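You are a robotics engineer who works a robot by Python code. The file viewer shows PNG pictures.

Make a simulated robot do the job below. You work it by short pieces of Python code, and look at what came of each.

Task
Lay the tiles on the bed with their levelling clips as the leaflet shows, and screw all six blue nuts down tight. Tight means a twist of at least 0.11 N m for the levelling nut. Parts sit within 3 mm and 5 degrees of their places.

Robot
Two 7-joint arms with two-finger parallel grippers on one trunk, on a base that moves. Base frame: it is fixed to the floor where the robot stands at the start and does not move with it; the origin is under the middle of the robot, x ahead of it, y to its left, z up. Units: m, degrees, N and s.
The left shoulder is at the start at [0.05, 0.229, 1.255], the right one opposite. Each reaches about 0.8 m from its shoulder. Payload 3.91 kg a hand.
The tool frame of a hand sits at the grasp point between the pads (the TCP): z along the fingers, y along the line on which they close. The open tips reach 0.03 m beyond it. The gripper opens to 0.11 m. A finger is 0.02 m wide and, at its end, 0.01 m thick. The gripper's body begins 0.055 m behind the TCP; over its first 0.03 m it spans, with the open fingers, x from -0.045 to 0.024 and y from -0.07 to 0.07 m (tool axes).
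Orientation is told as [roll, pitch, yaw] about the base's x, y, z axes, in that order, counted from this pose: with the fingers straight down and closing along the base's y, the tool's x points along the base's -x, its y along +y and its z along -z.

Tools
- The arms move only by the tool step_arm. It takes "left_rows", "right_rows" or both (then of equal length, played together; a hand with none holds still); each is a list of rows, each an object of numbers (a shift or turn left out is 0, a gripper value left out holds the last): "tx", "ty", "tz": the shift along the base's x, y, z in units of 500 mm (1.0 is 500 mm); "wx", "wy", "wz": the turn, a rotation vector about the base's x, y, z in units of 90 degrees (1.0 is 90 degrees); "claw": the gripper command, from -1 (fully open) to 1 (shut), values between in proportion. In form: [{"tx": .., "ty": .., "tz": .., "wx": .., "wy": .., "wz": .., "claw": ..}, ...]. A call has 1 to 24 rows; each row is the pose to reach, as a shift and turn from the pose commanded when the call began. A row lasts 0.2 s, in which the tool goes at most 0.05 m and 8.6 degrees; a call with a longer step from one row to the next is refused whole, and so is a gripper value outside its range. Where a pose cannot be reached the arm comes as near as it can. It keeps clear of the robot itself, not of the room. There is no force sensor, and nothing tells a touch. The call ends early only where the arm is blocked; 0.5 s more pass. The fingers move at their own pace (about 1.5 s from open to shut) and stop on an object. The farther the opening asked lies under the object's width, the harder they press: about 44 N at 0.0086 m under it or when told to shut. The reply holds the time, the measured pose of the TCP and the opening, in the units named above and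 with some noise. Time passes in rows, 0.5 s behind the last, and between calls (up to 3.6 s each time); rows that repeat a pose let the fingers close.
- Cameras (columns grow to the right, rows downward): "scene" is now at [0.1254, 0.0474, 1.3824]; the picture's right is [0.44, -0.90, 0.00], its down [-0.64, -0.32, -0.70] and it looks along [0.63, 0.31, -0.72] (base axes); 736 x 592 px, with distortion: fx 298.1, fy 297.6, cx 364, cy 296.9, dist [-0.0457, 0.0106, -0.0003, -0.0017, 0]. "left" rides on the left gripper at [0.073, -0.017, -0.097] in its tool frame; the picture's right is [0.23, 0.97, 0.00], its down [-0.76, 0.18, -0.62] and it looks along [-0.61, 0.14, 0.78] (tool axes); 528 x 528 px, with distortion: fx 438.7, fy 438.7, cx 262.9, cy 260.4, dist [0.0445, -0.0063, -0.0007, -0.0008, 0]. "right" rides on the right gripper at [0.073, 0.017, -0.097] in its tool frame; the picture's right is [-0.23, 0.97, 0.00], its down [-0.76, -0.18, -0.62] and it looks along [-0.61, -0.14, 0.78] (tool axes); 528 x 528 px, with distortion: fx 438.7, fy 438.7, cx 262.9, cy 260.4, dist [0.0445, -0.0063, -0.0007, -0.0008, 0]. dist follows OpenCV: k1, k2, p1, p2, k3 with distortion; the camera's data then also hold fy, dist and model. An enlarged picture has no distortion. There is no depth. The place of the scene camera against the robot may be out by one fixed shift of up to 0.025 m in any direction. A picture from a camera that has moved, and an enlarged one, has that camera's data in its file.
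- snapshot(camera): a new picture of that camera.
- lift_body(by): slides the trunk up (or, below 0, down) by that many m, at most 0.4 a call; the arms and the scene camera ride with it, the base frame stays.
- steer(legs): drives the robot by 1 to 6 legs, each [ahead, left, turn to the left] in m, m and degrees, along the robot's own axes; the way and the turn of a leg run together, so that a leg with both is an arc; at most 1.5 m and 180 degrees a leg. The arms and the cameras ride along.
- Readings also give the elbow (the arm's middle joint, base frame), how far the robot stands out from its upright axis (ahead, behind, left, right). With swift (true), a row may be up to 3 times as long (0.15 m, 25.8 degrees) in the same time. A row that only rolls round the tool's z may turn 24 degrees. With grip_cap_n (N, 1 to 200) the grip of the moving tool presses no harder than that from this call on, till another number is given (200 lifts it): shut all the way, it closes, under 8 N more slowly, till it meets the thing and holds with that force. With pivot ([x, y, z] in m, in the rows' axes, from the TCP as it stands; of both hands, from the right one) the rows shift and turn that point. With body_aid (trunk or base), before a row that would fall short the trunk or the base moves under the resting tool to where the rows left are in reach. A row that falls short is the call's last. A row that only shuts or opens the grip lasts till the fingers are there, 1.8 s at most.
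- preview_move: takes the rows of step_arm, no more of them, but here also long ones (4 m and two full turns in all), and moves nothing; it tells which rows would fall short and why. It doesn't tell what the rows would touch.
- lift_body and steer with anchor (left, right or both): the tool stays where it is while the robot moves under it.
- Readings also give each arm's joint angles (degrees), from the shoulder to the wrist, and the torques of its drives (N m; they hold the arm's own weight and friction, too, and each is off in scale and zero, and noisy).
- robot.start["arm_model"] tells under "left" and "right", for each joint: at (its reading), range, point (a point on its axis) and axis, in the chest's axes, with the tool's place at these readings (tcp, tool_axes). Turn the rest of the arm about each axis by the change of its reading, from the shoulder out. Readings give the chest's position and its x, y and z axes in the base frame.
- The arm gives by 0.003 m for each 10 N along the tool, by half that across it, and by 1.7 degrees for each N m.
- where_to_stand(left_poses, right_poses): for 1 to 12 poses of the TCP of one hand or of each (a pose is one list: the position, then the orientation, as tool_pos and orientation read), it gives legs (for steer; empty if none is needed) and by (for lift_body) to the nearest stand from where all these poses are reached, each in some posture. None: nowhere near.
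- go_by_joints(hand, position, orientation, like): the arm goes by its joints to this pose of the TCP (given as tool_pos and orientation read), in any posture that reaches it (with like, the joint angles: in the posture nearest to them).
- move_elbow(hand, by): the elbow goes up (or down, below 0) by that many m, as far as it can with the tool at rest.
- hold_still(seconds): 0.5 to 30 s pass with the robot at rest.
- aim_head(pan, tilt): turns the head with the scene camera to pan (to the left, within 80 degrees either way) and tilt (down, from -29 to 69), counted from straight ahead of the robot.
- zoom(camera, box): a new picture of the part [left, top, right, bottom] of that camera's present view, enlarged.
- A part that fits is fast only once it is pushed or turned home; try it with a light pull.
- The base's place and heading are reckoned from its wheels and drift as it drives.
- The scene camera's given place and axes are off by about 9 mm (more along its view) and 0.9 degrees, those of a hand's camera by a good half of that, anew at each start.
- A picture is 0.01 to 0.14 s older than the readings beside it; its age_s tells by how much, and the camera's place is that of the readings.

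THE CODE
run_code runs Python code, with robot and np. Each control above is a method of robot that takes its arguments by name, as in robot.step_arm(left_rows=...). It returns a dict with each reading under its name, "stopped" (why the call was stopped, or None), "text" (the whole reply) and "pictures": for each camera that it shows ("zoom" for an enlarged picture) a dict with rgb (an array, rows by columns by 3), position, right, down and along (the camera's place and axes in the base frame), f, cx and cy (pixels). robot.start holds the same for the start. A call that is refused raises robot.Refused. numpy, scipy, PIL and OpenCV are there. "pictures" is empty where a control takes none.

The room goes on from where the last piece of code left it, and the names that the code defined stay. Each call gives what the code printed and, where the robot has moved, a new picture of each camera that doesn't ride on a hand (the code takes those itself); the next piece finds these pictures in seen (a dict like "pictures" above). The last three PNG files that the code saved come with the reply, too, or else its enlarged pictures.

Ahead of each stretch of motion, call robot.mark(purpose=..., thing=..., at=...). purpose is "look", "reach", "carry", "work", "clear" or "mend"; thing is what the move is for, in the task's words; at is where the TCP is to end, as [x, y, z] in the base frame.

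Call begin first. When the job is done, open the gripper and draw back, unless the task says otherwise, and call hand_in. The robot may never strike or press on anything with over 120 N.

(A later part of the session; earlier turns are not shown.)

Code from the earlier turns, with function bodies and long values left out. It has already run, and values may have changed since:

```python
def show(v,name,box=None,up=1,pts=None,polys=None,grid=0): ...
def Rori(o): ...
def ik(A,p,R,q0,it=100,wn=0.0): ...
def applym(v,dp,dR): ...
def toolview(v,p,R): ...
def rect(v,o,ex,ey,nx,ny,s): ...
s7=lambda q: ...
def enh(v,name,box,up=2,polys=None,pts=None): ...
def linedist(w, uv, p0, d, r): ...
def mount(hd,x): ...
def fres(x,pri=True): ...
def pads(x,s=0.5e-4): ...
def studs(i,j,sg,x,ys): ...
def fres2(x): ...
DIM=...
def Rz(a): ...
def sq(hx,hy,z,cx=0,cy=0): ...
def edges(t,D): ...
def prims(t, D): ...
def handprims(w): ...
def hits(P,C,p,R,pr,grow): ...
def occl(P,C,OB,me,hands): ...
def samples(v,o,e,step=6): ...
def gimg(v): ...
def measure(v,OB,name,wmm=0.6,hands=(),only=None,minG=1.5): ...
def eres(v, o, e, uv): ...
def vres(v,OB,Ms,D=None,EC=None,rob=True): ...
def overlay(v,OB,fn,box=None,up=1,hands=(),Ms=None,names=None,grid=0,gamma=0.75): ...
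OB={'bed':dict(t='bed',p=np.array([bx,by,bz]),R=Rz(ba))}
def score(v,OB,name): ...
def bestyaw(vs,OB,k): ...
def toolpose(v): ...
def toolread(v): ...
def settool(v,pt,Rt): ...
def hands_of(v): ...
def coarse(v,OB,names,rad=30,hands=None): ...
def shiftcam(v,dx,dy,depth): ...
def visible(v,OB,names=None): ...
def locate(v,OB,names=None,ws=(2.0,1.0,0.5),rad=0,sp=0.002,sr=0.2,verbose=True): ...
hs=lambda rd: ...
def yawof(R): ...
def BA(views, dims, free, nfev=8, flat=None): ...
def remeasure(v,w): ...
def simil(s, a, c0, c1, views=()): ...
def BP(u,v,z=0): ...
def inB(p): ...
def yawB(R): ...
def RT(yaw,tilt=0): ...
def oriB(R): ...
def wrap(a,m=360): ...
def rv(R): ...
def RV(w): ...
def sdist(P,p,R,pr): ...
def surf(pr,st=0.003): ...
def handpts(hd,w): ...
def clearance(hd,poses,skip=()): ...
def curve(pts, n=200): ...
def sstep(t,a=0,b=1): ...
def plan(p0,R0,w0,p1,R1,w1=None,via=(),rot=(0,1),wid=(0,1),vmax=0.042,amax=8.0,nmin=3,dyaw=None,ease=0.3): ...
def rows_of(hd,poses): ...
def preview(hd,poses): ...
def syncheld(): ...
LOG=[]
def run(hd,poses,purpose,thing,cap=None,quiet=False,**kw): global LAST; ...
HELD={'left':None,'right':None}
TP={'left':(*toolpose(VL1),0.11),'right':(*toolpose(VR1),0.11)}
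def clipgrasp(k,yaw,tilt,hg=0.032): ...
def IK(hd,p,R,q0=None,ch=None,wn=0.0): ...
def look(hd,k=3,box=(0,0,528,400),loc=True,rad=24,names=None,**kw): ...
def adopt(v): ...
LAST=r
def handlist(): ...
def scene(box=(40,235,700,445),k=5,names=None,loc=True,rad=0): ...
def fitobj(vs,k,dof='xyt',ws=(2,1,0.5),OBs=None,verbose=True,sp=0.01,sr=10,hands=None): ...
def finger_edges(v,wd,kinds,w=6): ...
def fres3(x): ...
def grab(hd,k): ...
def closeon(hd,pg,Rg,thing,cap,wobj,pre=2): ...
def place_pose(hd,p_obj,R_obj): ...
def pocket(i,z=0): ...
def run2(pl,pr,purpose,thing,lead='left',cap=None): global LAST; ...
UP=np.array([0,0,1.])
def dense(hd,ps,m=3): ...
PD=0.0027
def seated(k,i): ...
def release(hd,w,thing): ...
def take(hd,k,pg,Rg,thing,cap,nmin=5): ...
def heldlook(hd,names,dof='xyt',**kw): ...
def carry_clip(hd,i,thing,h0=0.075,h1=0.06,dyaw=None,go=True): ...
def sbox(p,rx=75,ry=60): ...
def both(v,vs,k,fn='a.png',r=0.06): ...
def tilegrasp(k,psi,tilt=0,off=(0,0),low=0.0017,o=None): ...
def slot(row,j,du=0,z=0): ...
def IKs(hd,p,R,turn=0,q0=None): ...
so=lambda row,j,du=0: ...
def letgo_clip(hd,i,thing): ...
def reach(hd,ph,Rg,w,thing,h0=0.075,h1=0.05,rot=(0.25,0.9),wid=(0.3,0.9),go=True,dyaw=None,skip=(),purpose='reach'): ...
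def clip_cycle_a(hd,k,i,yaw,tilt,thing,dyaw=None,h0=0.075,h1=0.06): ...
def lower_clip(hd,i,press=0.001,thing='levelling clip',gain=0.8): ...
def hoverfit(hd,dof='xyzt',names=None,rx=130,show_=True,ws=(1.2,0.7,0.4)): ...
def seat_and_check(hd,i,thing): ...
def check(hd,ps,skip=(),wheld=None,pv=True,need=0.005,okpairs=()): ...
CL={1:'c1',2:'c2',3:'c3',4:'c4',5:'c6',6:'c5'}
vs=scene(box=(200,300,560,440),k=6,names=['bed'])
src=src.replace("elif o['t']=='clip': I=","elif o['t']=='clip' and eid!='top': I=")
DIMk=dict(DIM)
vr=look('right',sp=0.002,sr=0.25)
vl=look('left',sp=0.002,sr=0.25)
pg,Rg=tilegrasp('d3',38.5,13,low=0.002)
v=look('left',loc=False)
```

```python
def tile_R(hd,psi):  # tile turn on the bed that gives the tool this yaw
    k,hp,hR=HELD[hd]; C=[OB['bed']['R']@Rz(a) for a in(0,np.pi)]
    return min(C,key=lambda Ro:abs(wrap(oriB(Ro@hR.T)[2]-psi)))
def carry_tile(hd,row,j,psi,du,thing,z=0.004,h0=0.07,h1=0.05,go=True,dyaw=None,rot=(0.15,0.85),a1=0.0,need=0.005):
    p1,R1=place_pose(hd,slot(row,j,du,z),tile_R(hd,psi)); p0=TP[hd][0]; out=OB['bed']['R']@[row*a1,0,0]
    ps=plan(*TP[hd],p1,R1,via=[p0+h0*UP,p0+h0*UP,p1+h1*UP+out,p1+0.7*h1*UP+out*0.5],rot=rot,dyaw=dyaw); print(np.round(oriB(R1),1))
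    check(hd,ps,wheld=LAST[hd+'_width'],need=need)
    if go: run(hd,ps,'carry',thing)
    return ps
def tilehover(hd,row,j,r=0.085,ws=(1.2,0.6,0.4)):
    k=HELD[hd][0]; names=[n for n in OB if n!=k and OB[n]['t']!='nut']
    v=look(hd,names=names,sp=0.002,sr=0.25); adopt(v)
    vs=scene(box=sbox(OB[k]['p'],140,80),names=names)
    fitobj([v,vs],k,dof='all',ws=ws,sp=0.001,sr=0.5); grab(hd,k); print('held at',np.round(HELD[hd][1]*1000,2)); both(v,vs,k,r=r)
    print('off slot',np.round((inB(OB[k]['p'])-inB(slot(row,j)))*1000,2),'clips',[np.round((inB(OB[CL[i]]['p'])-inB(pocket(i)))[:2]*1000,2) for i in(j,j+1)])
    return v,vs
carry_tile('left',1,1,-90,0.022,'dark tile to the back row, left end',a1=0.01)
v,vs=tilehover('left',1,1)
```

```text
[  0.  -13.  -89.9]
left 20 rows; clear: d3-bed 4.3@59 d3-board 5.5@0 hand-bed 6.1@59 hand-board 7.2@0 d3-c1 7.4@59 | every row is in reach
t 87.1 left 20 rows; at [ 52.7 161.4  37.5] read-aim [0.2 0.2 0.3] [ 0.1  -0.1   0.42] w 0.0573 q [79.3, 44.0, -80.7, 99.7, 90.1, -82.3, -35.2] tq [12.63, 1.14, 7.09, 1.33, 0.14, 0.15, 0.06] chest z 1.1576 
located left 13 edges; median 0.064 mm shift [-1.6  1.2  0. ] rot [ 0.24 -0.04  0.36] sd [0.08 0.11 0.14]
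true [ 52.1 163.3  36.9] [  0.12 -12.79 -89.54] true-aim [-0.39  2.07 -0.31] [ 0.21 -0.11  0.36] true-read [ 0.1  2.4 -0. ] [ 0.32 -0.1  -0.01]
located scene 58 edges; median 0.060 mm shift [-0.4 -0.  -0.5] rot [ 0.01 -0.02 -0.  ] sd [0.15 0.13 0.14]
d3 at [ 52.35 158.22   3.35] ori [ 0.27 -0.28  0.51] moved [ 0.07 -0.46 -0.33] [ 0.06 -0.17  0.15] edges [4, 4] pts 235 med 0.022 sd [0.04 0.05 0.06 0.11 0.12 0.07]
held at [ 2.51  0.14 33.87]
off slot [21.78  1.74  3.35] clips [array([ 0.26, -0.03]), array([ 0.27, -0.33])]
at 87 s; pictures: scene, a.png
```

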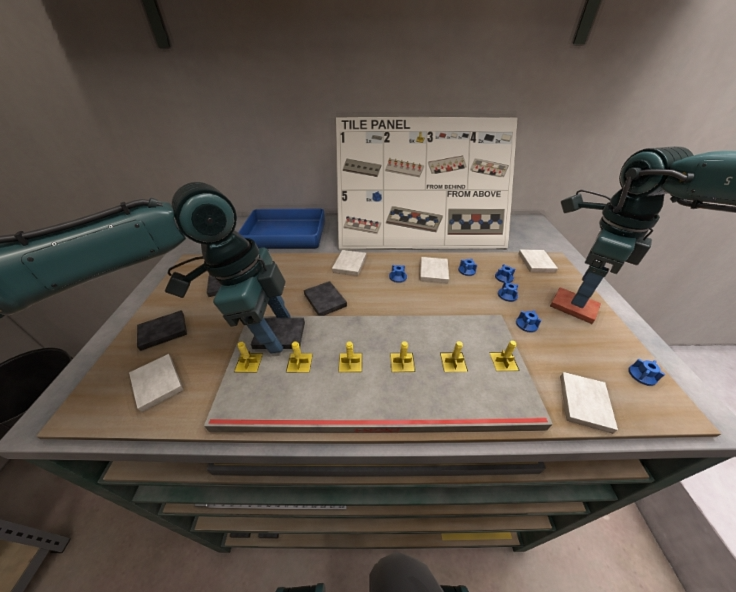

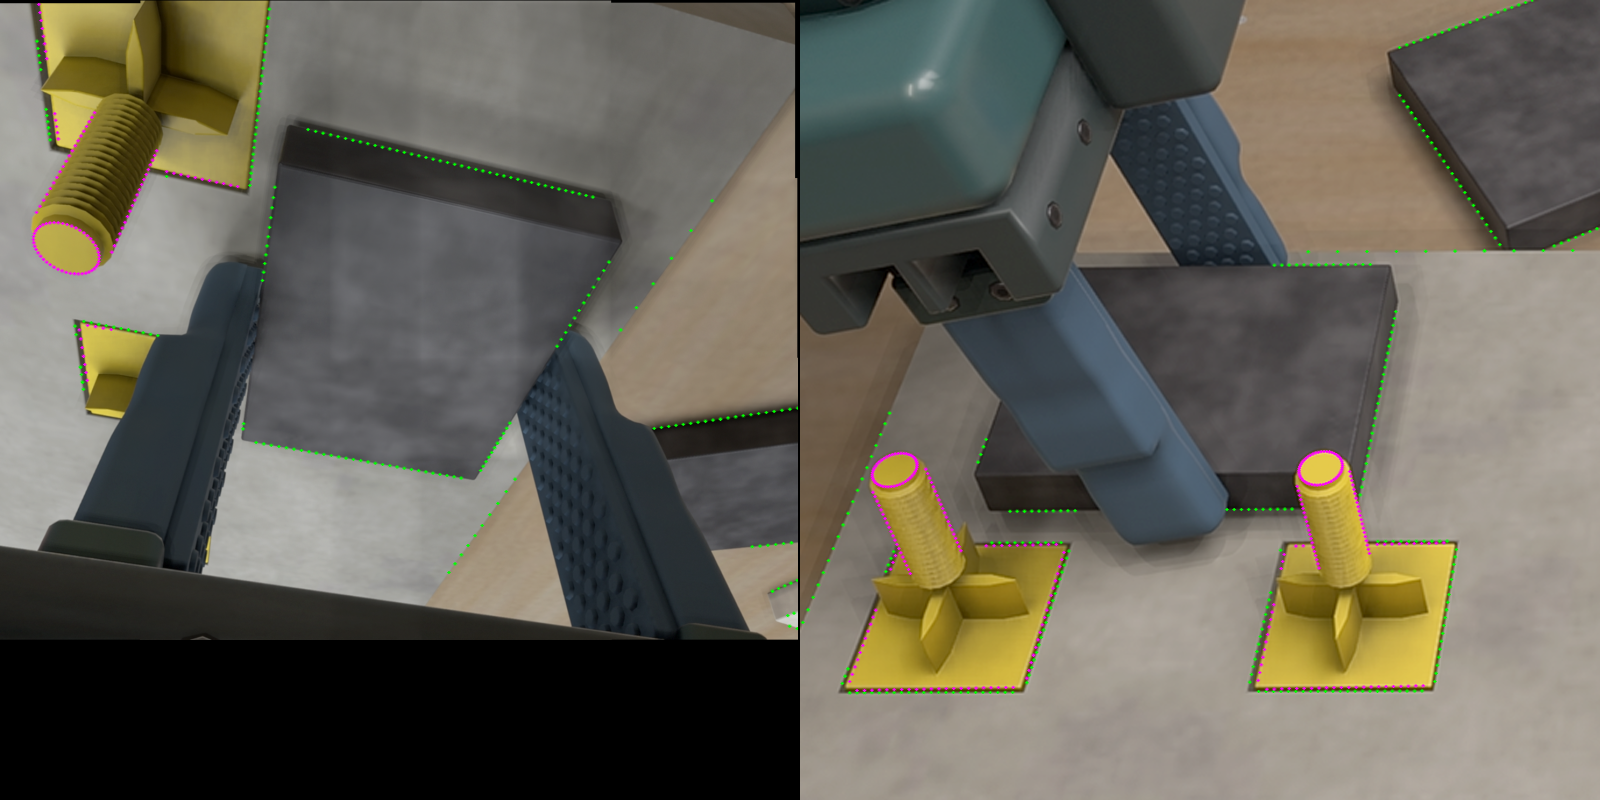

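```python
def slide_in(hd,row,j,thing,du_end=0.0,dv=None,gain=0.85,z0=0.0008,z1=0.0002,start=0.0165):
    k=HELD[hd][0]; o=OB[k]; q=inB(o['p']); s=inB(slot(row,j))
    if dv is None: dv=0.5*np.mean([(inB(OB[CL[i]]['p'])-inB(pocket(i)))[1] for i in(j,j+1)])
    vt=s[1]+dv; vt=vt+(1-gain)*(q[1]-vt); Ro=OB['bed']['R']@Rz(np.pi*round(yawB(o['R'])/180)); Ro=RV(gain*rv(Ro@o['R'].T))@o['R']
    du0=row*(q[0]-s[0]); ps=[]; w=TP[hd][2]
    mid=(du0+start)/2
    pts=[(mid+0.001,0.6,(q[2]+z0)/2+0.0003),(start+0.0005,1,z0+0.0002)]+[(du_end+(start-du_end)*f,1,z1+(z0-z1)*min(1,2.5*f)) for f in(0.8,0.58,0.36,0.17,0.05,0)]
    for du,a,z in pts:
        p,R=place_pose(hd,BP(s[0]+row*du,q[1]+a*(vt-q[1]),z),RV(a*rv(Ro@o['R'].T))@o['R']); ps.append((p,R,w))
    print(clearance(hd,[(p,R,LAST[hd+'_width']) for p,R,w in ps]),'|',preview(hd,ps))
    return run(hd,ps,'carry',thing)
slide_in('left',1,1,'dark tile: slide in between the clips')
v,vs=tilehover('left',1,1,ws=(0.8,0.4))
```

```text
d3-c1 -0.2@7 d3-c2 0.2@7 d3-bed 0.5@7 hand-bed 2.5@7 hand-c2 13.4@7 | every row is in reach
t 89.1 left 8 rows; at [ 31.5 160.2  34.5] read-aim [ 1.  -1.7  0.8] [ 0.02  0.17 -0.  ] w 0.0573 q [78.5, 45.9, -80.7, 104.5, 89.8, -82.1, -32.8] tq [11.38, 1.19, 6.34, 1.34, 0.2, 0.01, 0.04] chest z 1.1576 
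located left 19 edges; median 0.083 mm shift [ 1.  -0.7  0.2] rot [0.01 0.14 0.02] sd [0.04 0.06 0.09]
true [ 31.  160.9  33.8] [ -0.26 -12.96 -89.86] true-aim [ 0.52 -0.94  0.05] [0.06 0.13 0.02] true-read [ 1.6  1.3 -0.5] [ 0.22 -0.19 -0.04]
located scene 55 edges; median 0.059 mm shift [-0.3 -0.1 -0.5] rot [ 0.01 -0.02 -0.02] sd [0.15 0.15 0.15]
d3 at [ 30.83 156.39   0.86] ori [0.43 0.08 0.16] moved [-0.19  0.62  0.62] [ 0.33 -0.01  0.07] edges [3, 3] pts 184 med 0.025 sd [0.13 0.1  0.16 0.17 0.15 0.12]
held at [ 2.98 -0.05 33.13]
off slot [ 0.26 -0.09  0.86] clips [array([ 0.26, -0.03]), array([ 0.27, -0.33])]
at 89 s; pictures: scene, a.png
```

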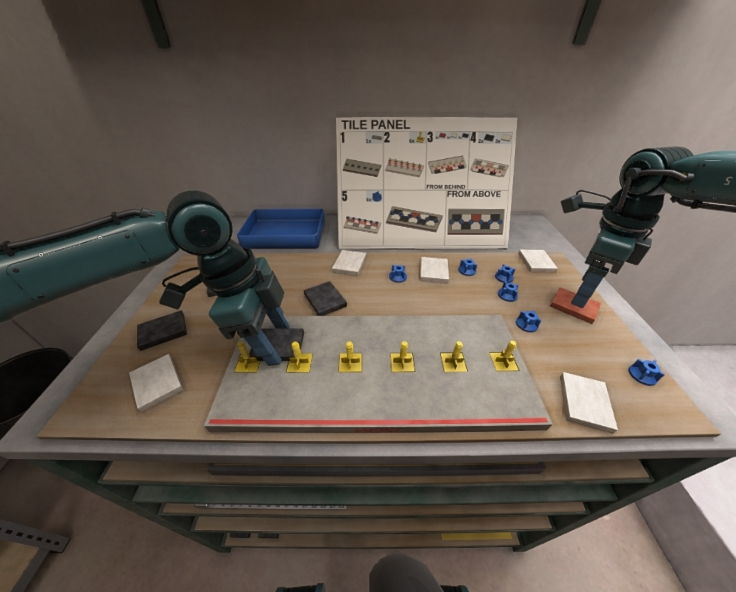

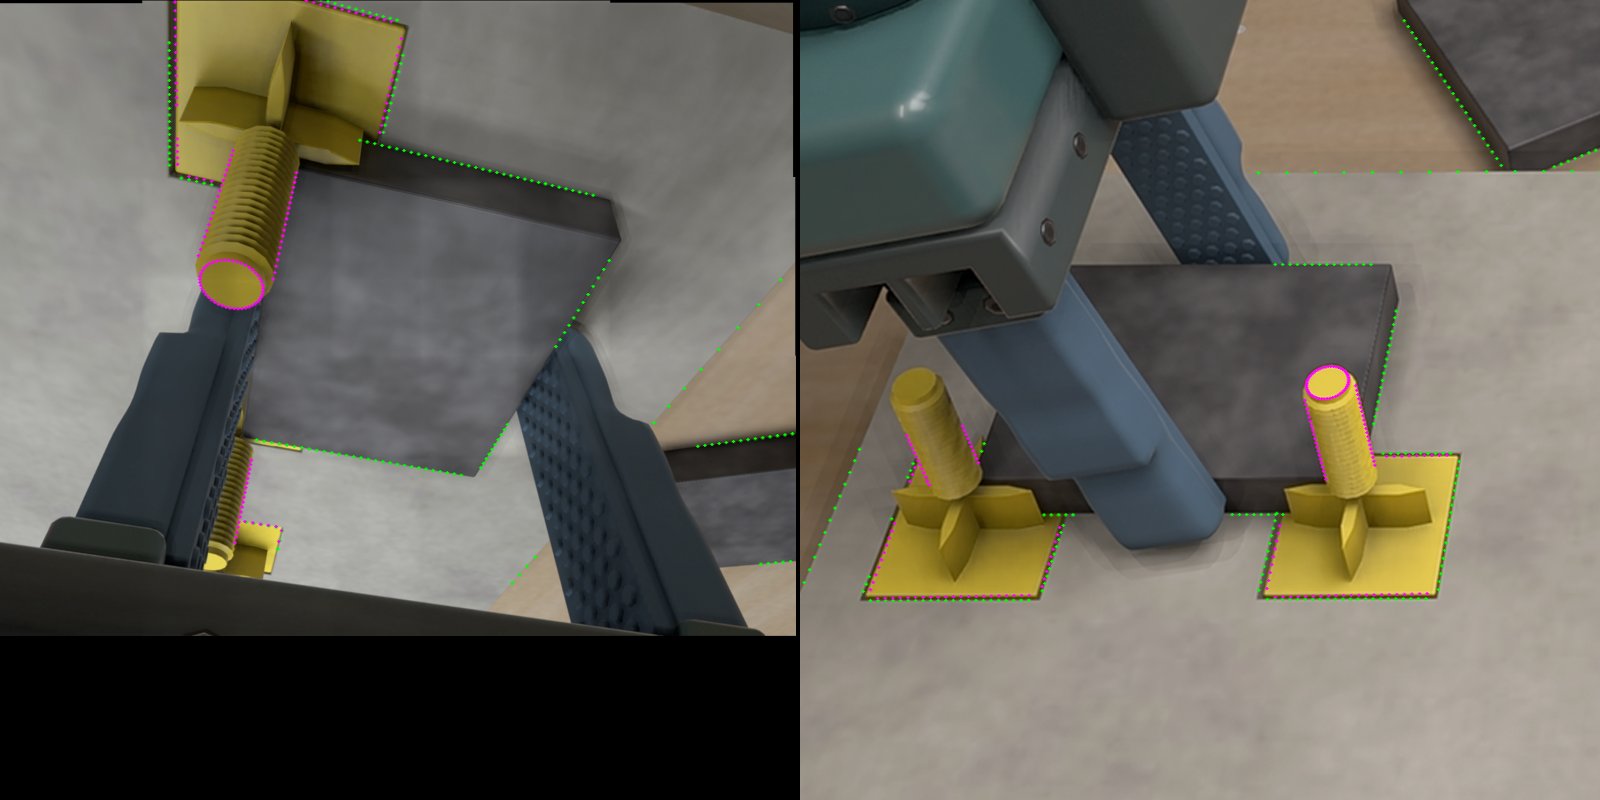

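```python
def letgo_tile(hd,thing,wopen,dz=None):
    k=HELD[hd][0]; o=OB[k]; p,R,w=TP[hd]; z=inB(o['p'])[2] if dz is None else dz
    p1=p-max(0,min(z,0.001))*UP; HELD[hd]=None
    run(hd,([(p1,R,w)] if z>0.0004 else [])+[(p1 if z>0.0004 else p,R,wopen)],'clear',thing,quiet=True)
    OB[k]=dict(t=o['t'],p=np.r_[o['p'][:2],OB['bed']['p'][2]],R=Rz(yawof(o['R'])),ontable=False)
letgo_tile('left','dark tile',0.07,0.0006)
pg,Rg=tilegrasp('d2',17.5,13,low=0.002)
reach('left',pg-0.04*Rg[:,2],Rg,0.076,'second dark tile',h0=0.08,rot=(0.2,0.95))
vl=look('left',sp=0.002,sr=0.25); adopt(vl); overlay(vl,OB,'b.png',up=0.5,hands=hands_of(vl))
SL={(1,1):'d3'}
def survey(box=(200,290,560,440),k=6,fn='a.png',up=0.8):
    vs=scene(box=box,k=k,names=['bed']+[n for n in OB if OB[n].get('ontable',True) and n!='bed'])
    for (row,j),n in SL.items():
        fitobj([vs],n,ws=(1,0.5),sp=0.001,sr=1,verbose=False); print(n,(row,j),'off',np.round((inB(OB[n]['p'])-inB(slot(row,j)))[:2]*1000,2),round(wrap(yawB(OB[n]['R']),180),2),end=' | ')
    print()
    for i,n in CL.items():
        fitobj([vs],n,dof='xy',ws=(0.8,0.4),sp=0.001,sr=1,verbose=False); print(n,np.round((inB(OB[n]['p'])-inB(pocket(i)))[:2]*1000,2),end=' ')
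    print(); overlay(vs,OB,fn,up=up,hands=hands_of(vs),gamma=0.85); return vs
for k in CL.values(): OB[k]['R']=OB['bed']['R'].copy()
vs=survey()
```

```text
left 18 rows; clear: hand-d3 5.9@1 hand-bed 6.7@0 hand-c2 14.4@0 hand-c1 15.6@0 hand-board 24.1@0 | every row is in reach
t 93.8 left 18 rows; at [203.2 312.7  55.6] read-aim [-0.2 -0.   0.8] [ 0.03 -0.1  -0.18] w 0.0755 q [86.6, 38.1, -84.3, 64.3, 77.1, -82.5, 43.5] tq [14.35, 0.73, 6.12, 0.88, -0.22, -0.01, -0.02] chest z 1.1528 
located left 4 edges; median 0.017 mm shift [ 0.1 -0.1 -0.2] rot [ 0.07 -0.1  -0.27] sd [0.4  0.41 0.38]
true [203.9 312.2  54.9] [ -0.   -13.12  17.23] true-aim [ 0.47 -0.54  0.04] [ 0.03 -0.12 -0.27] true-read [-0.5 -0.2 -0.9] [ 0.07  0.12 -0.05]
located scene 37 edges; median 0.036 mm shift [-0.2  0.  -0.6] rot [-0.01 -0.02  0.01] sd [0.15 0.19 0.14]
d3 (1, 1) off [0.88 0.16] -0.11 | 
c1 [0.11 0.  ] c2 [ 0.33 -0.26] c3 [0.53 0.43] c4 [ 0.21 -0.03] c6 [-0.55 -0.09] c5 [-0.19  0.38]
at 94 s; pictures: scene, b.png, a.png
```

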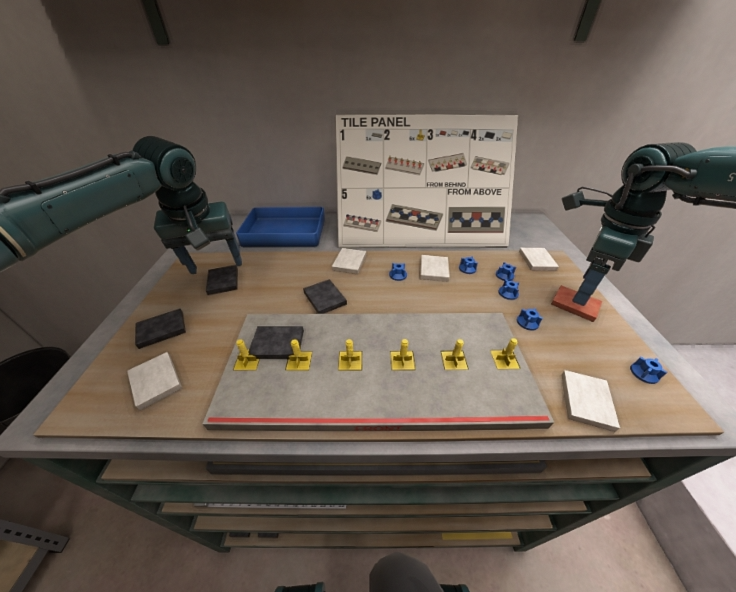

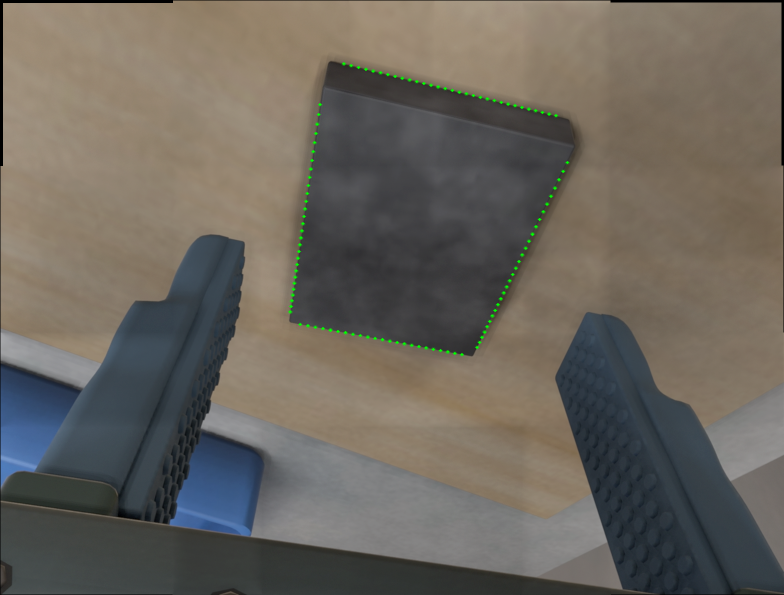

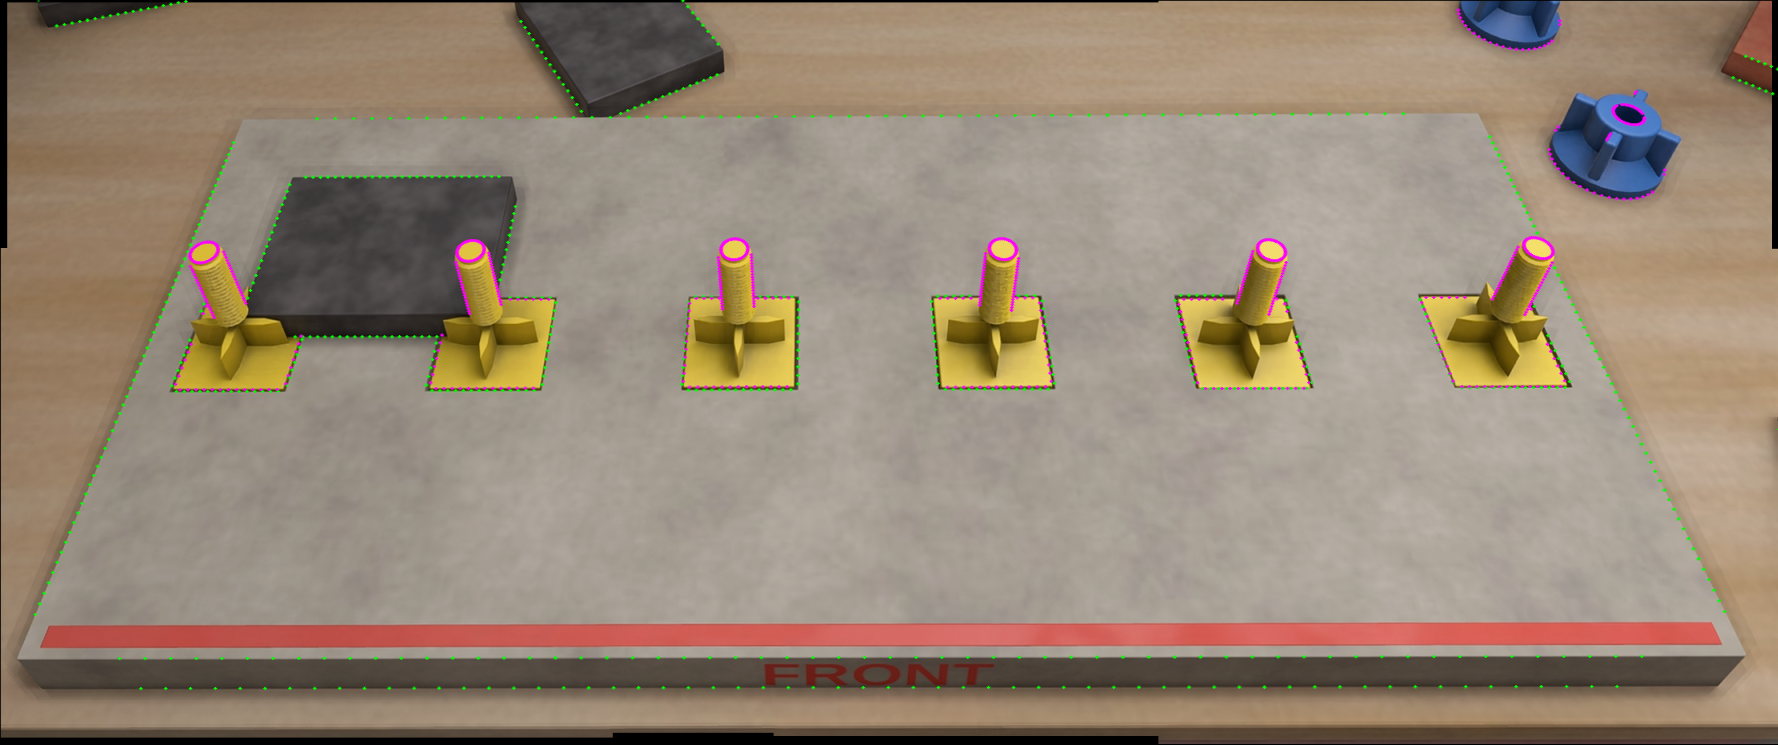

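```python
def take_tile(hd,k,psi,tilt,thing,off=(0,0),wexp=None,low=0.002):
    pg,Rg=tilegrasp(k,psi,tilt,off=off,low=low); print('grasp clear',clearance(hd,[(pg,Rg,TP[hd][2])]))
    take(hd,k,pg,Rg,thing,30); wexp=wexp or DIM['TW']
    if abs(LAST[hd+'_width']-(wexp-0.0007))>0.0012: raise RuntimeError('grip width')
    v=look(hd,loc=False); fitobj([v],k,dof='xyzt',ws=(1.8,0.5),sp=0.002,sr=3); grab(hd,k); print(HELD[hd][1]*1000); return v
take_tile('left','d2',17.5,13,'second dark tile')
carry_tile('left',1,5,-90,0.022,'dark tile to the back row, right end',a1=0.05,h0=0.08)
v,vs=tilehover('left',1,5)
```

```text
grasp clear hand-board 2.0@0 hand-d2 9.0@0 hand-d1 66.6@0 hand-bed 67.4@0 hand-back 91.3@0
t 95.9 left 6 rows; at [211.5 315.9  16. ] read-aim [-0.5  0.4  0.2] [-0.12  0.07  0.3 ] w 0.0576 q [82.6, 36.2, -84.4, 60.2, 75.5, -78.4, 42.3] tq [15.31, 0.22, 5.82, 0.21, -0.09, 0.0, -0.01] chest z 1.153 
d2 at [216.77 316.99 -17.39] ori [  0.     0.   107.29] moved [0.27 0.16 0.24] [ 0.    0.   -0.18] edges [4] pts 181 med 0.017 sd [0.07 0.08 0.08 0.07]
[ 2.5955  0.0684 33.5146]
[  0.  -13.  -89.8]
left 18 rows; clear: d2-bed 4.3@53 d2-board 5.4@0 hand-bed 6.1@53 hand-board 7.1@0 d2-c5 8.1@53 | every row is in reach
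t 100.1 left 18 rows; at [  51.4 -150.6   37.6] read-aim [-1.1  0.8  0.4] [-0.4   0.19  0.17] w 0.0574 q [82.2, -9.2, -83.7, 61.5, 84.3, -80.3, -20.1] tq [14.78, -1.02, 6.56, 1.4, 0.13, 0.09, 0.02] chest z 1.1571 
located left 15 edges; median 0.039 mm shift [-0.6  1.1 -1.2] rot [-0.32 -0.04  0.16] sd [0.07 0.07 0.12]
true [  52.5 -150.7   36.5] [ -0.07 -13.32 -89.62] true-aim [-0.01  0.82 -0.69] [-0.32  0.07  0.16] true-read [ 2.  -0.2 -0.8] [0.19 0.   0.07]
located scene 65 edges; median 0.070 mm shift [-0.1  0.1 -0.5] rot [-0.02 -0.01 -0.  ] sd [0.09 0.14 0.12]
d2 at [  52.58 -156.09    3.19] ori [-0.24  0.08  0.24] moved [ 0.05 -0.25 -0.15] [0.07 0.01 0.08] edges [4, 4] pts 234 med 0.029 sd [0.06 0.08 0.09 0.09 0.15 0.07]
held at [ 2.39  0.12 33.71]
off slot [22.01  0.39  3.19] clips [array([-0.55, -0.09]), array([-0.19,  0.38])]
at 100 s; pictures: scene, a.png
```

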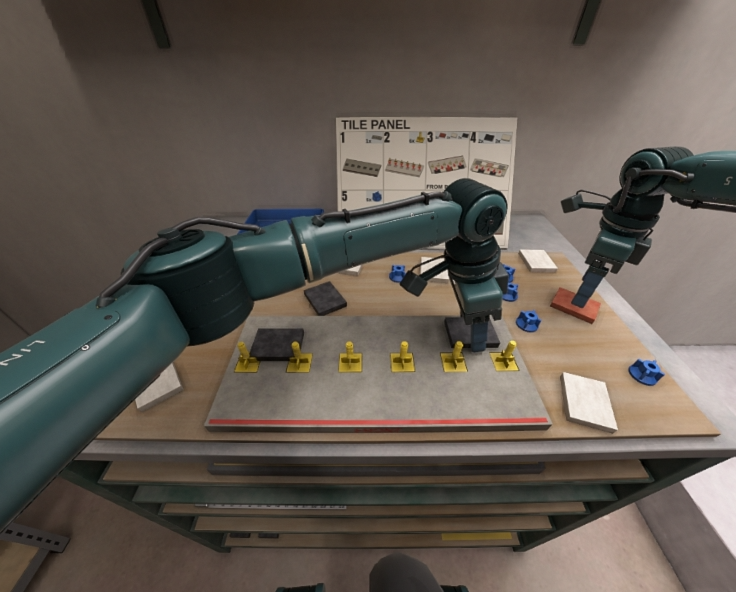

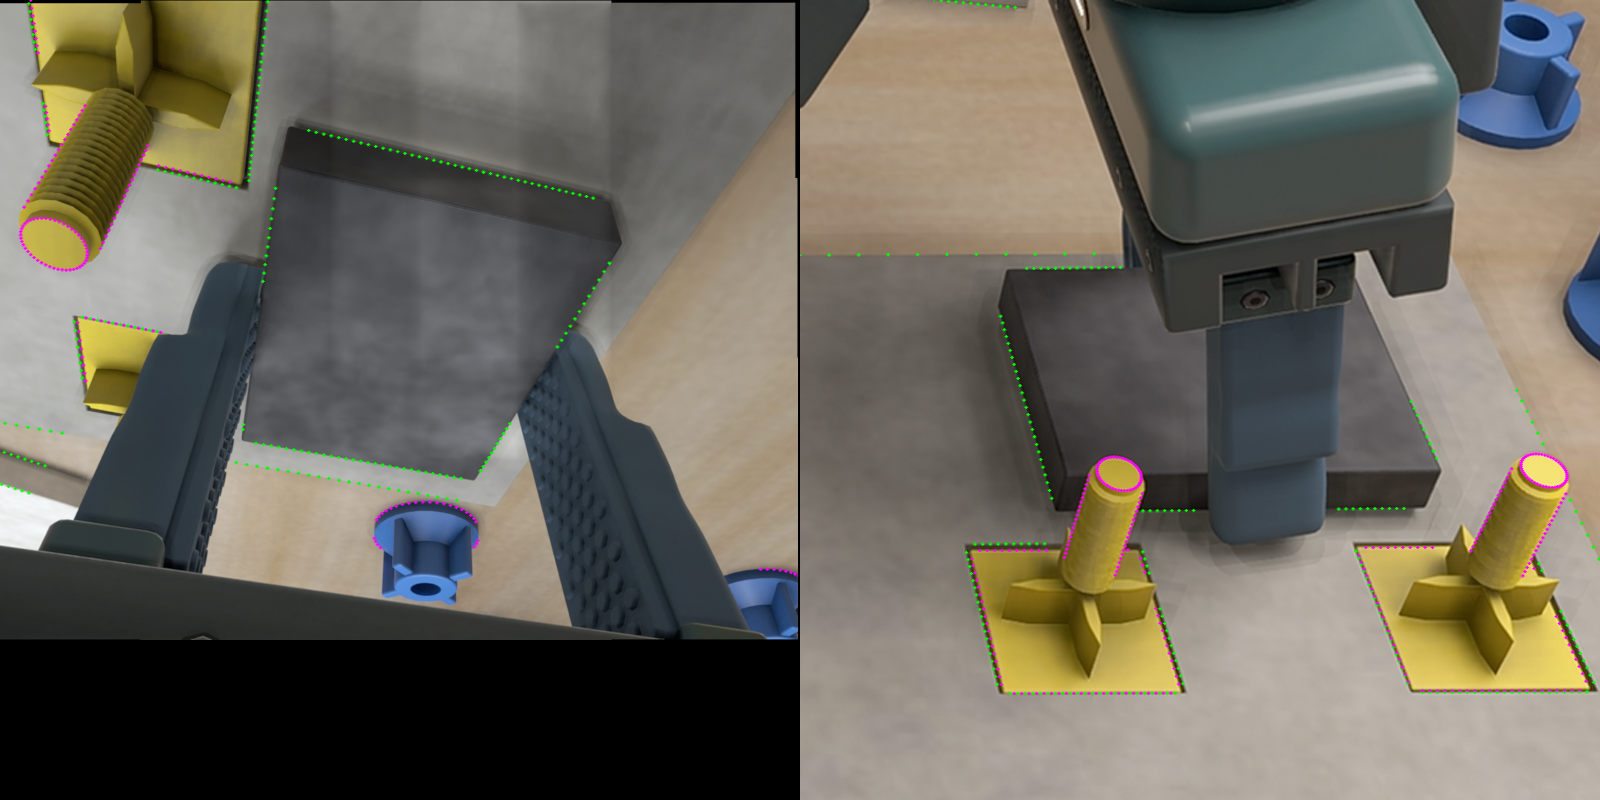

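```python
slide_in('left',1,5,'dark tile: slide in between the clips',du_end=-0.0004,z1=0.0)
v,vs=tilehover('left',1,5,ws=(0.8,0.4))
```

```text
d2-c5 0.1@7 d2-c6 0.1@6 d2-bed 0.3@7 hand-bed 2.2@7 hand-c5 12.6@7 | every row is in reach
t 101.8 left 8 rows; at [  30.3 -152.6   34.5] read-aim [ 0.3 -1.6  1.1] [ 0.21 -0.    0.26] w 0.0574 q [81.6, -8.0, -84.3, 67.5, 83.1, -80.7, -15.3] tq [13.57, -0.66, 6.57, 1.31, 0.06, 0.09, 0.02] chest z 1.1571 
located left 15 edges; median 0.033 mm shift [ 0.1 -1.8  0.9] rot [0.23 0.01 0.39] sd [0.08 0.04 0.08]
true [  30.2 -152.3   34. ] [  0.06 -12.89 -89.46] true-aim [ 0.21 -1.22  0.59] [ 0.22 -0.06  0.39] true-read [ 0.6  0.8 -1.1] [ 0.05 -0.17  0.18]
located scene 59 edges; median 0.062 mm shift [ 0.   0.2 -0.7] rot [-0.03 -0.02  0.  ] sd [0.11 0.19 0.14]
d2 at [  30.43 -157.29    0.69] ori [ 0.2  -0.04  0.4 ] moved [-0.02  0.17  0.12] [ 0.02  0.01 -0.03] edges [3, 4] pts 191 med 0.018 sd [0.16 0.11 0.18 0.17 0.15 0.13]
held at [ 2.52  0.1  33.56]
off slot [-0.14 -0.81  0.69] clips [array([-0.55, -0.09]), array([-0.19,  0.38])]
at 102 s; pictures: scene, a.png
```

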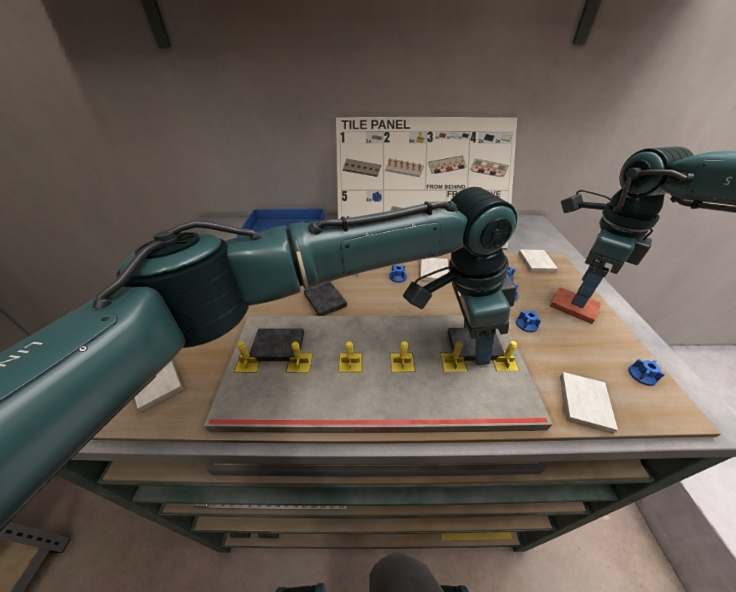

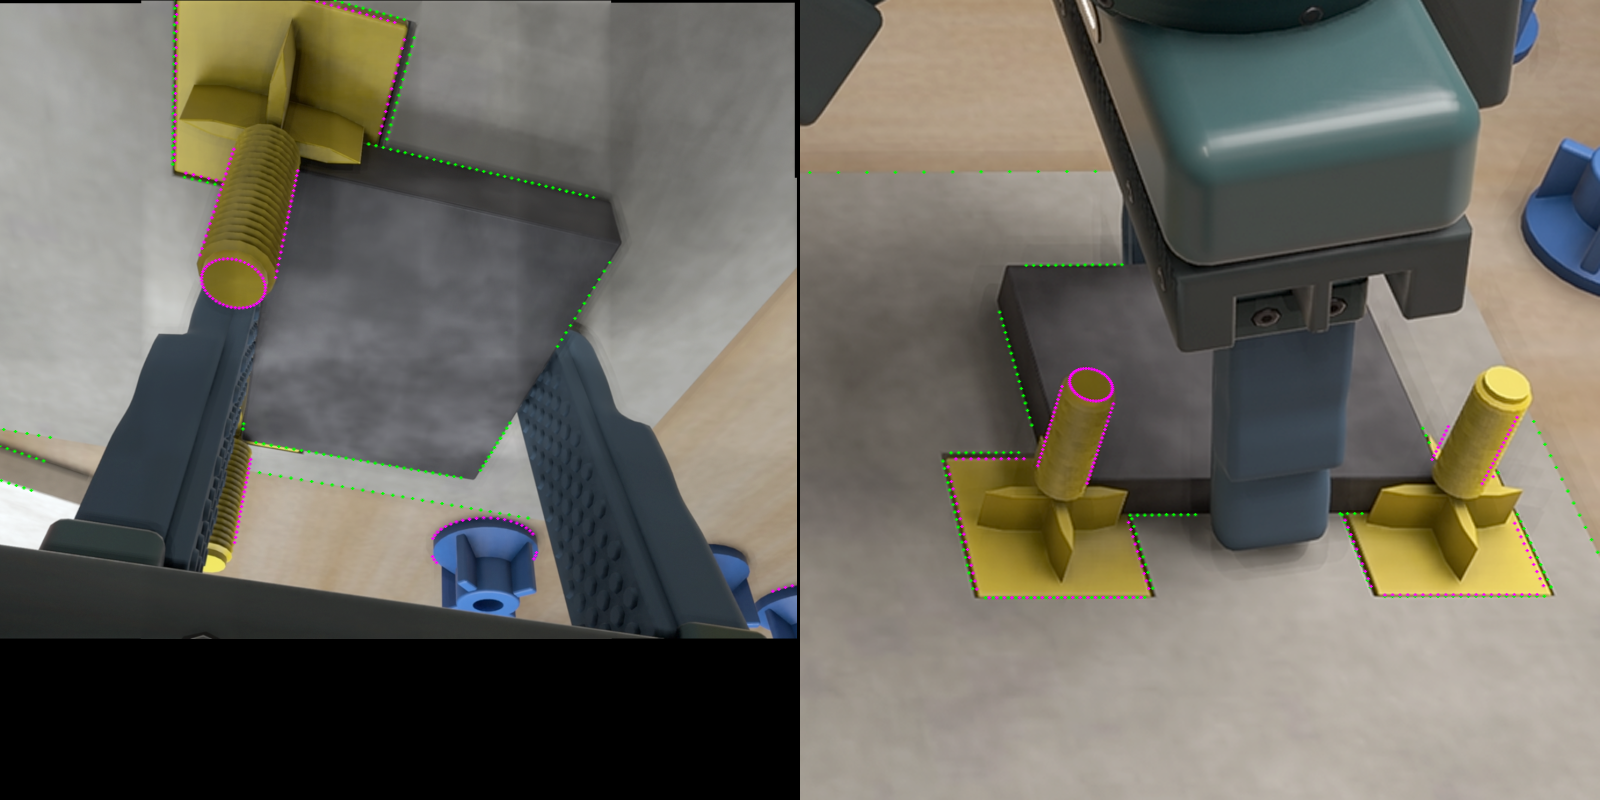

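```python
letgo_tile('left','second dark tile',0.07,0.0006); SL[1,5]='d2'
TURN=20.0
CB=np.r_[np.mean([l[3]['chest position'][:2] for l in LOG],0),0]; print('base',inB(CB))
pg,Rg=tilegrasp('w1',-51.2); ph=pg+0.085*UP; Rb=Rz(np.radians(-TURN))
ps=reach('left',CB+Rb@(ph-CB),Rb@Rg,0.092,'white tile for the front row (the base turn brings the hand the rest of the way)',h0=0.085,h1=0.01,purpose='clear',rot=(0.3,0.95))
sweep=[(CB+Rz(np.radians(a))@(TP['left'][0]-CB),Rz(np.radians(a))@TP['left'][1],0.092) for a in range(0,22,2)]
print(clearance('left',sweep))
vs=survey()
```

```text
base [-0.4199  0.0061 -0.9079]
left 12 rows; clear: hand-d2 5.9@0 hand-bed 6.9@0 hand-c6 13.2@6 hand-c5 13.3@0 hand-board 24.3@0 | every row is in reach
t 105.6 left 12 rows; at [ 61.1 181.5  99.1] read-aim [-0.9  1.5  0.1] [-0.16 -0.16 -0.58] w 0.0918 q [88.3, 39.4, -80.5, 96.4, 89.6, -98.3, -15.2] tq [12.7, 0.0, 6.46, 0.22, 0.01, -0.12, 0.0] chest z 1.1575 
hand-c1 26.9@2 hand-c2 41.7@0 hand-d3 57.7@0 hand-bed 69.4@0 hand-w1 75.7@9
located scene 37 edges; median 0.044 mm shift [-0.4  0.1 -0.6] rot [-0.01 -0.03  0.01] sd [0.16 0.2  0.15]
d3 (1, 1) off [0.89 0.16] -0.07 | d2 (1, 5) off [ 0.33 -0.99] 0.31 | 
c1 [0.12 0.04] c2 [ 0.33 -0.26] c3 [0.56 0.44] c4 [ 0.23 -0.01] c6 [-0.53 -0.05] c5 [-0.49 -0.2 ]
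at 106 s; pictures: scene, a.png
```

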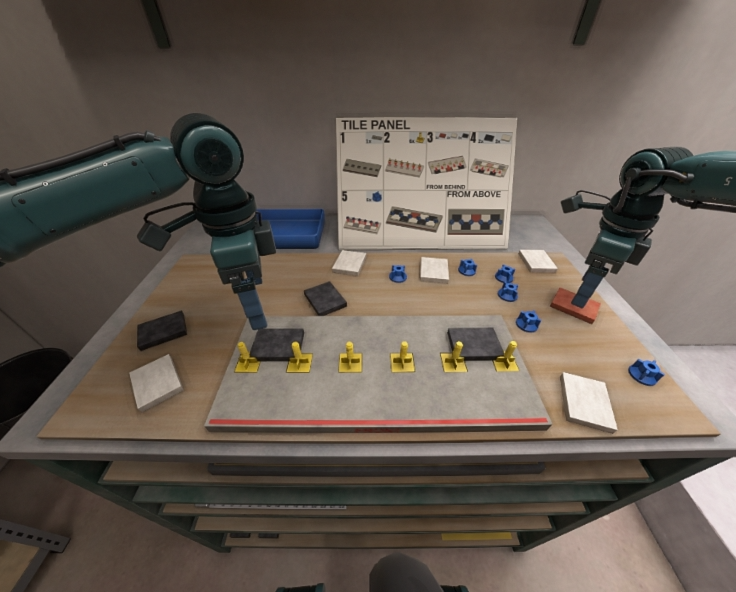

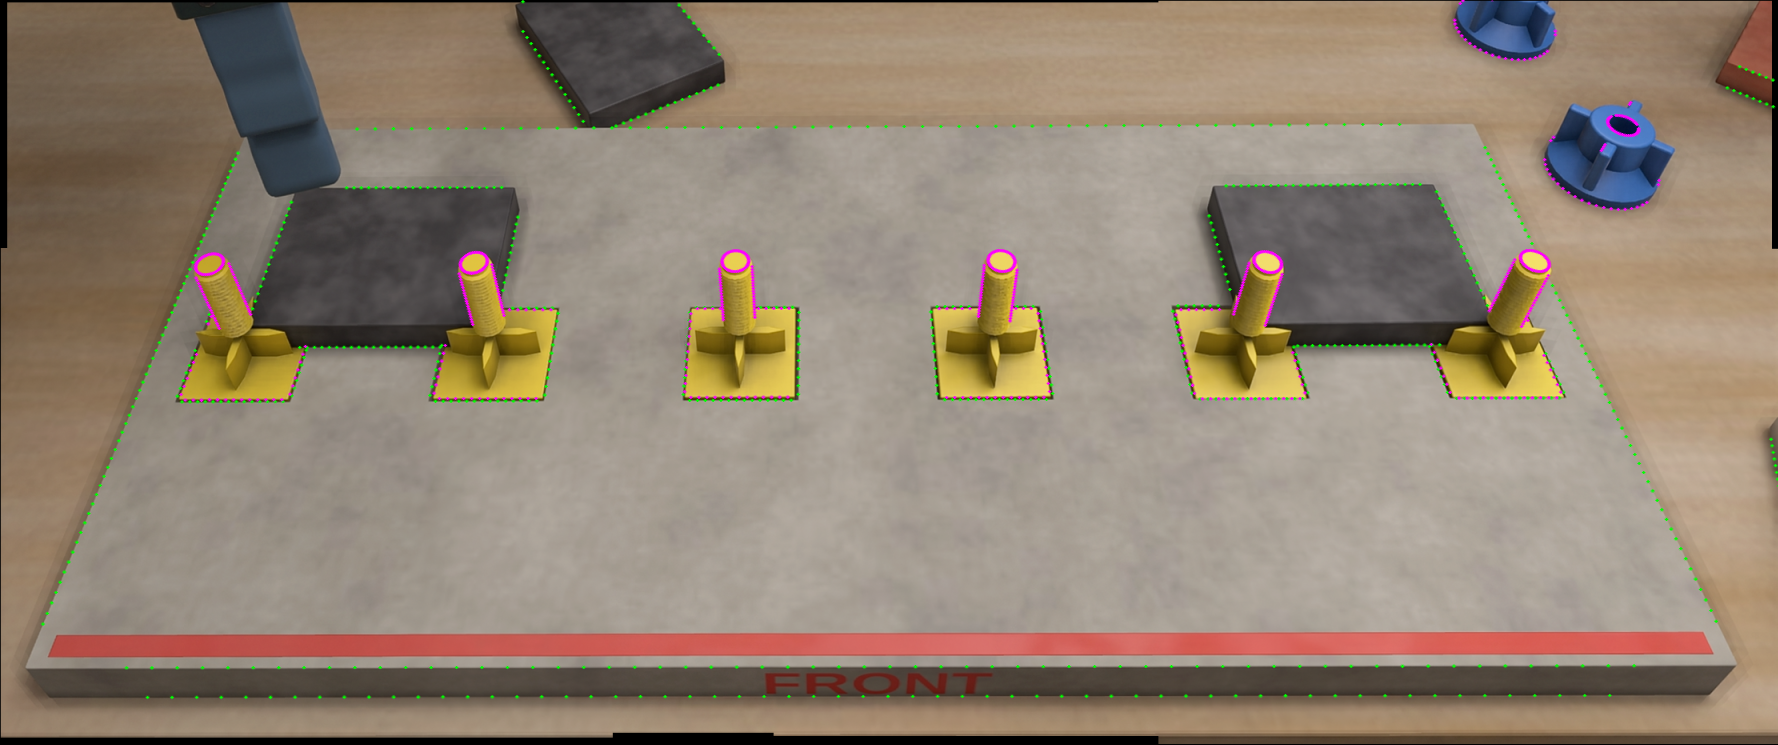

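```python
robot.mark(purpose='reach',thing='far white tiles and nuts: turn the right shoulder toward them',at=[round(float(x),4) for x in TP['right'][0]])
r=robot.steer(legs=[[-0.005,0,TURN]],anchor='right'); LAST=r; print(r['text'])
if not r['stopped']:
    r=robot.aim_head(pan=-22,tilt=42); LAST=r; print(r['head pan, tilt'])
```

```text
time_s: 109.0
left_tool_pos: [0.3728, 0.573, 1.0081]
left_orientation: [-0.1, -0.2, -32.9]
left_width: 0.0918
left_joint angles: [88.3, 39.4, -80.5, 96.4, 89.6, -98.3, -15.2]
left_joint torques: [12.91, -0.21, 6.4, 0.06, -0.02, -0.13, -0.01]
left_elbow: [0.0819, 0.6453, 1.1534]
right_tool_pos: [0.7682, -0.0535, 0.9581]
right_orientation: [-0.2, -0.1, -111.4]
right_width: 0.0782
right_joint angles: [119.4, 84.6, -124.2, 84.0, -86.6, 85.6, -31.1]
right_joint torques: [5.91, -5.52, 5.97, 0.53, 0.22, -0.13, 0.22]
right_elbow: [0.5234, -0.2169, 1.1708]
trunk travel left (down, up): [-0.378, 0.125]
robot x, y, heading: [0.11, 0.134, 39.0]
stands out: [0.542, 0.295, 0.477, 0.624]
chest position: [0.1081, 0.1351, 1.158]
chest axes: [[0.7757, 0.6311, 0.0001], [-0.6311, 0.7757, 0.0], [-0.0001, -0.0001, 1.0]]
head pan, tilt: [-0.1, 42.1]
[-22.0, 42.1]
at 110 s; pictures: scene
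```

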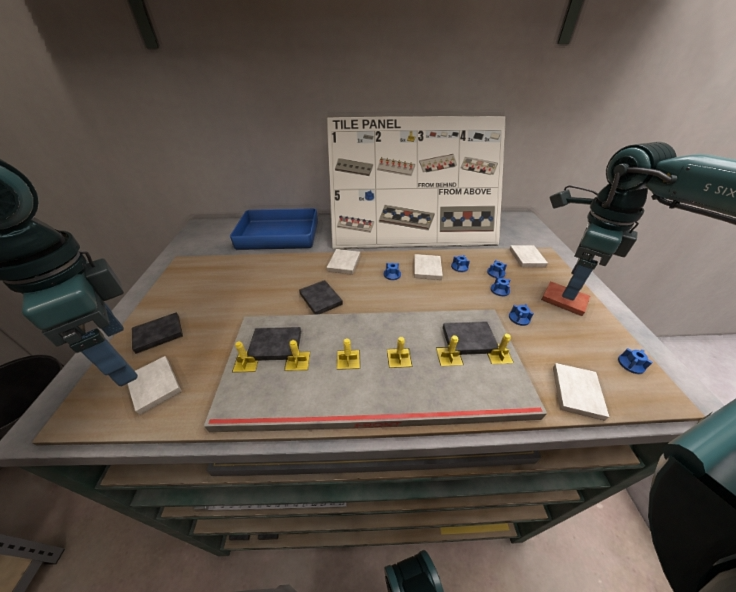

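```python
for hd in TP: TP[hd]=(np.array(LAST[hd+'_tool_pos']),Rori(LAST[hd+'_orientation']),TP[hd][2])
vs=scene(loc=False); pn,Rn=vs.pos.copy(),vs.R.copy()
locate(vs,OB,rad=30,ws=(2.5,1.2,0.6),sp=0.01,sr=1)
a=rv(Rn@vs.R.T)[2]; print(np.degrees(a))
c0=vs.pos.copy(); c1=np.r_[pn[:2],c0[2]]
simil(1.0,a,c0,c1,[vs]); ZT=OB['bed']['p'][2]-DIM['BH']
dpS=vs.R0.T@(vs.pos-vs.pos0); dRS=vs.R0.T@vs.R; VSC=vs
overlay(vs,OB,'a.png',up=0.55,hands=hands_of(vs))
vr=look('right',sp=0.002,sr=0.25); adopt(vr); vl=look('left',sp=0.002,sr=0.25); adopt(vl)
overlay(vr,OB,'b.png',up=0.5,hands=hands_of(vr)); overlay(vl,OB,'c.png',up=0.5,hands=hands_of(vl))
print('chest',inB(LAST['chest position']),yawB(np.array(LAST['chest axes']).T))
for nm,hd,g in(('w2','right',tilegrasp('w2',-13.8,14)),('w4','right',tilegrasp('w4',-1.7,12)),('w4','right',tilegrasp('w4',-1.7,10)),('w3','right',tilegrasp('w3',-99.2))): print(nm,IK(hd,*g,q0=[90,30,-100,50,-90,80,-130 if nm!='w3' else -40]))
```

```text
located scene 131 edges; median 0.064 mm shift [-1.1  1.1 -0.5] rot [-0.01 -0.01  0.33] sd [0.06 0.08 0.07]
-0.3342534522310985
located right 6 edges; median 0.051 mm shift [ 3.2 -1.2 -1. ] rot [0.02 0.09 0.19] sd [0.25 0.35 0.22]
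true [ 140.7 -388.5   49.2] [  -0.29   -0.11 -130.05] true-aim [ 2.69 -2.25 -0.99] [0.05 0.08 0.19] true-read [ 2.6 -1.5  0.6] [0.05 0.03 0.19]
located left 19 edges; median 0.043 mm shift [-0.2  0.9 -0.9] rot [-0.01 -0.11 -0.16] sd [0.25 0.16 0.25]
true [-33.7 335.   99.4] [ -0.05  -0.2  -51.9 ] true-aim [ 0.1   0.68 -0.7 ] [-0.04 -0.1  -0.16] true-read [ 0.5  1.7 -0.5] [ 0.15  0.06 -0.18]
chest [-0.4257  0.0053  0.2501] 20.29024972638494
w2 (array([  88.5,   12.1, -100.9,   36.3,  -94.1,   75. , -119.7]), np.float64(0.0), array([ 0.004, -0.129,  0.238]))
w4 (array([  87.7,   62.2,  -97.8,   47.7,  -85.7,   70.1, -172. ]), np.float64(0.0), array([-0.056, -0.384,  0.241]))
w4 (array([  86.3,   60.1,  -94.8,   43.8,  -86.4,   73.1, -172. ]), np.float64(0.0), array([-0.049, -0.376,  0.237]))
w3 (array([ 89.1,  41.5, -98.4,  56.1, -85.5,  82.2, -46.2]), np.float64(0.0), array([-0.003, -0.286,  0.243]))
at 110 s; pictures: a.png, b.png, c.png
```

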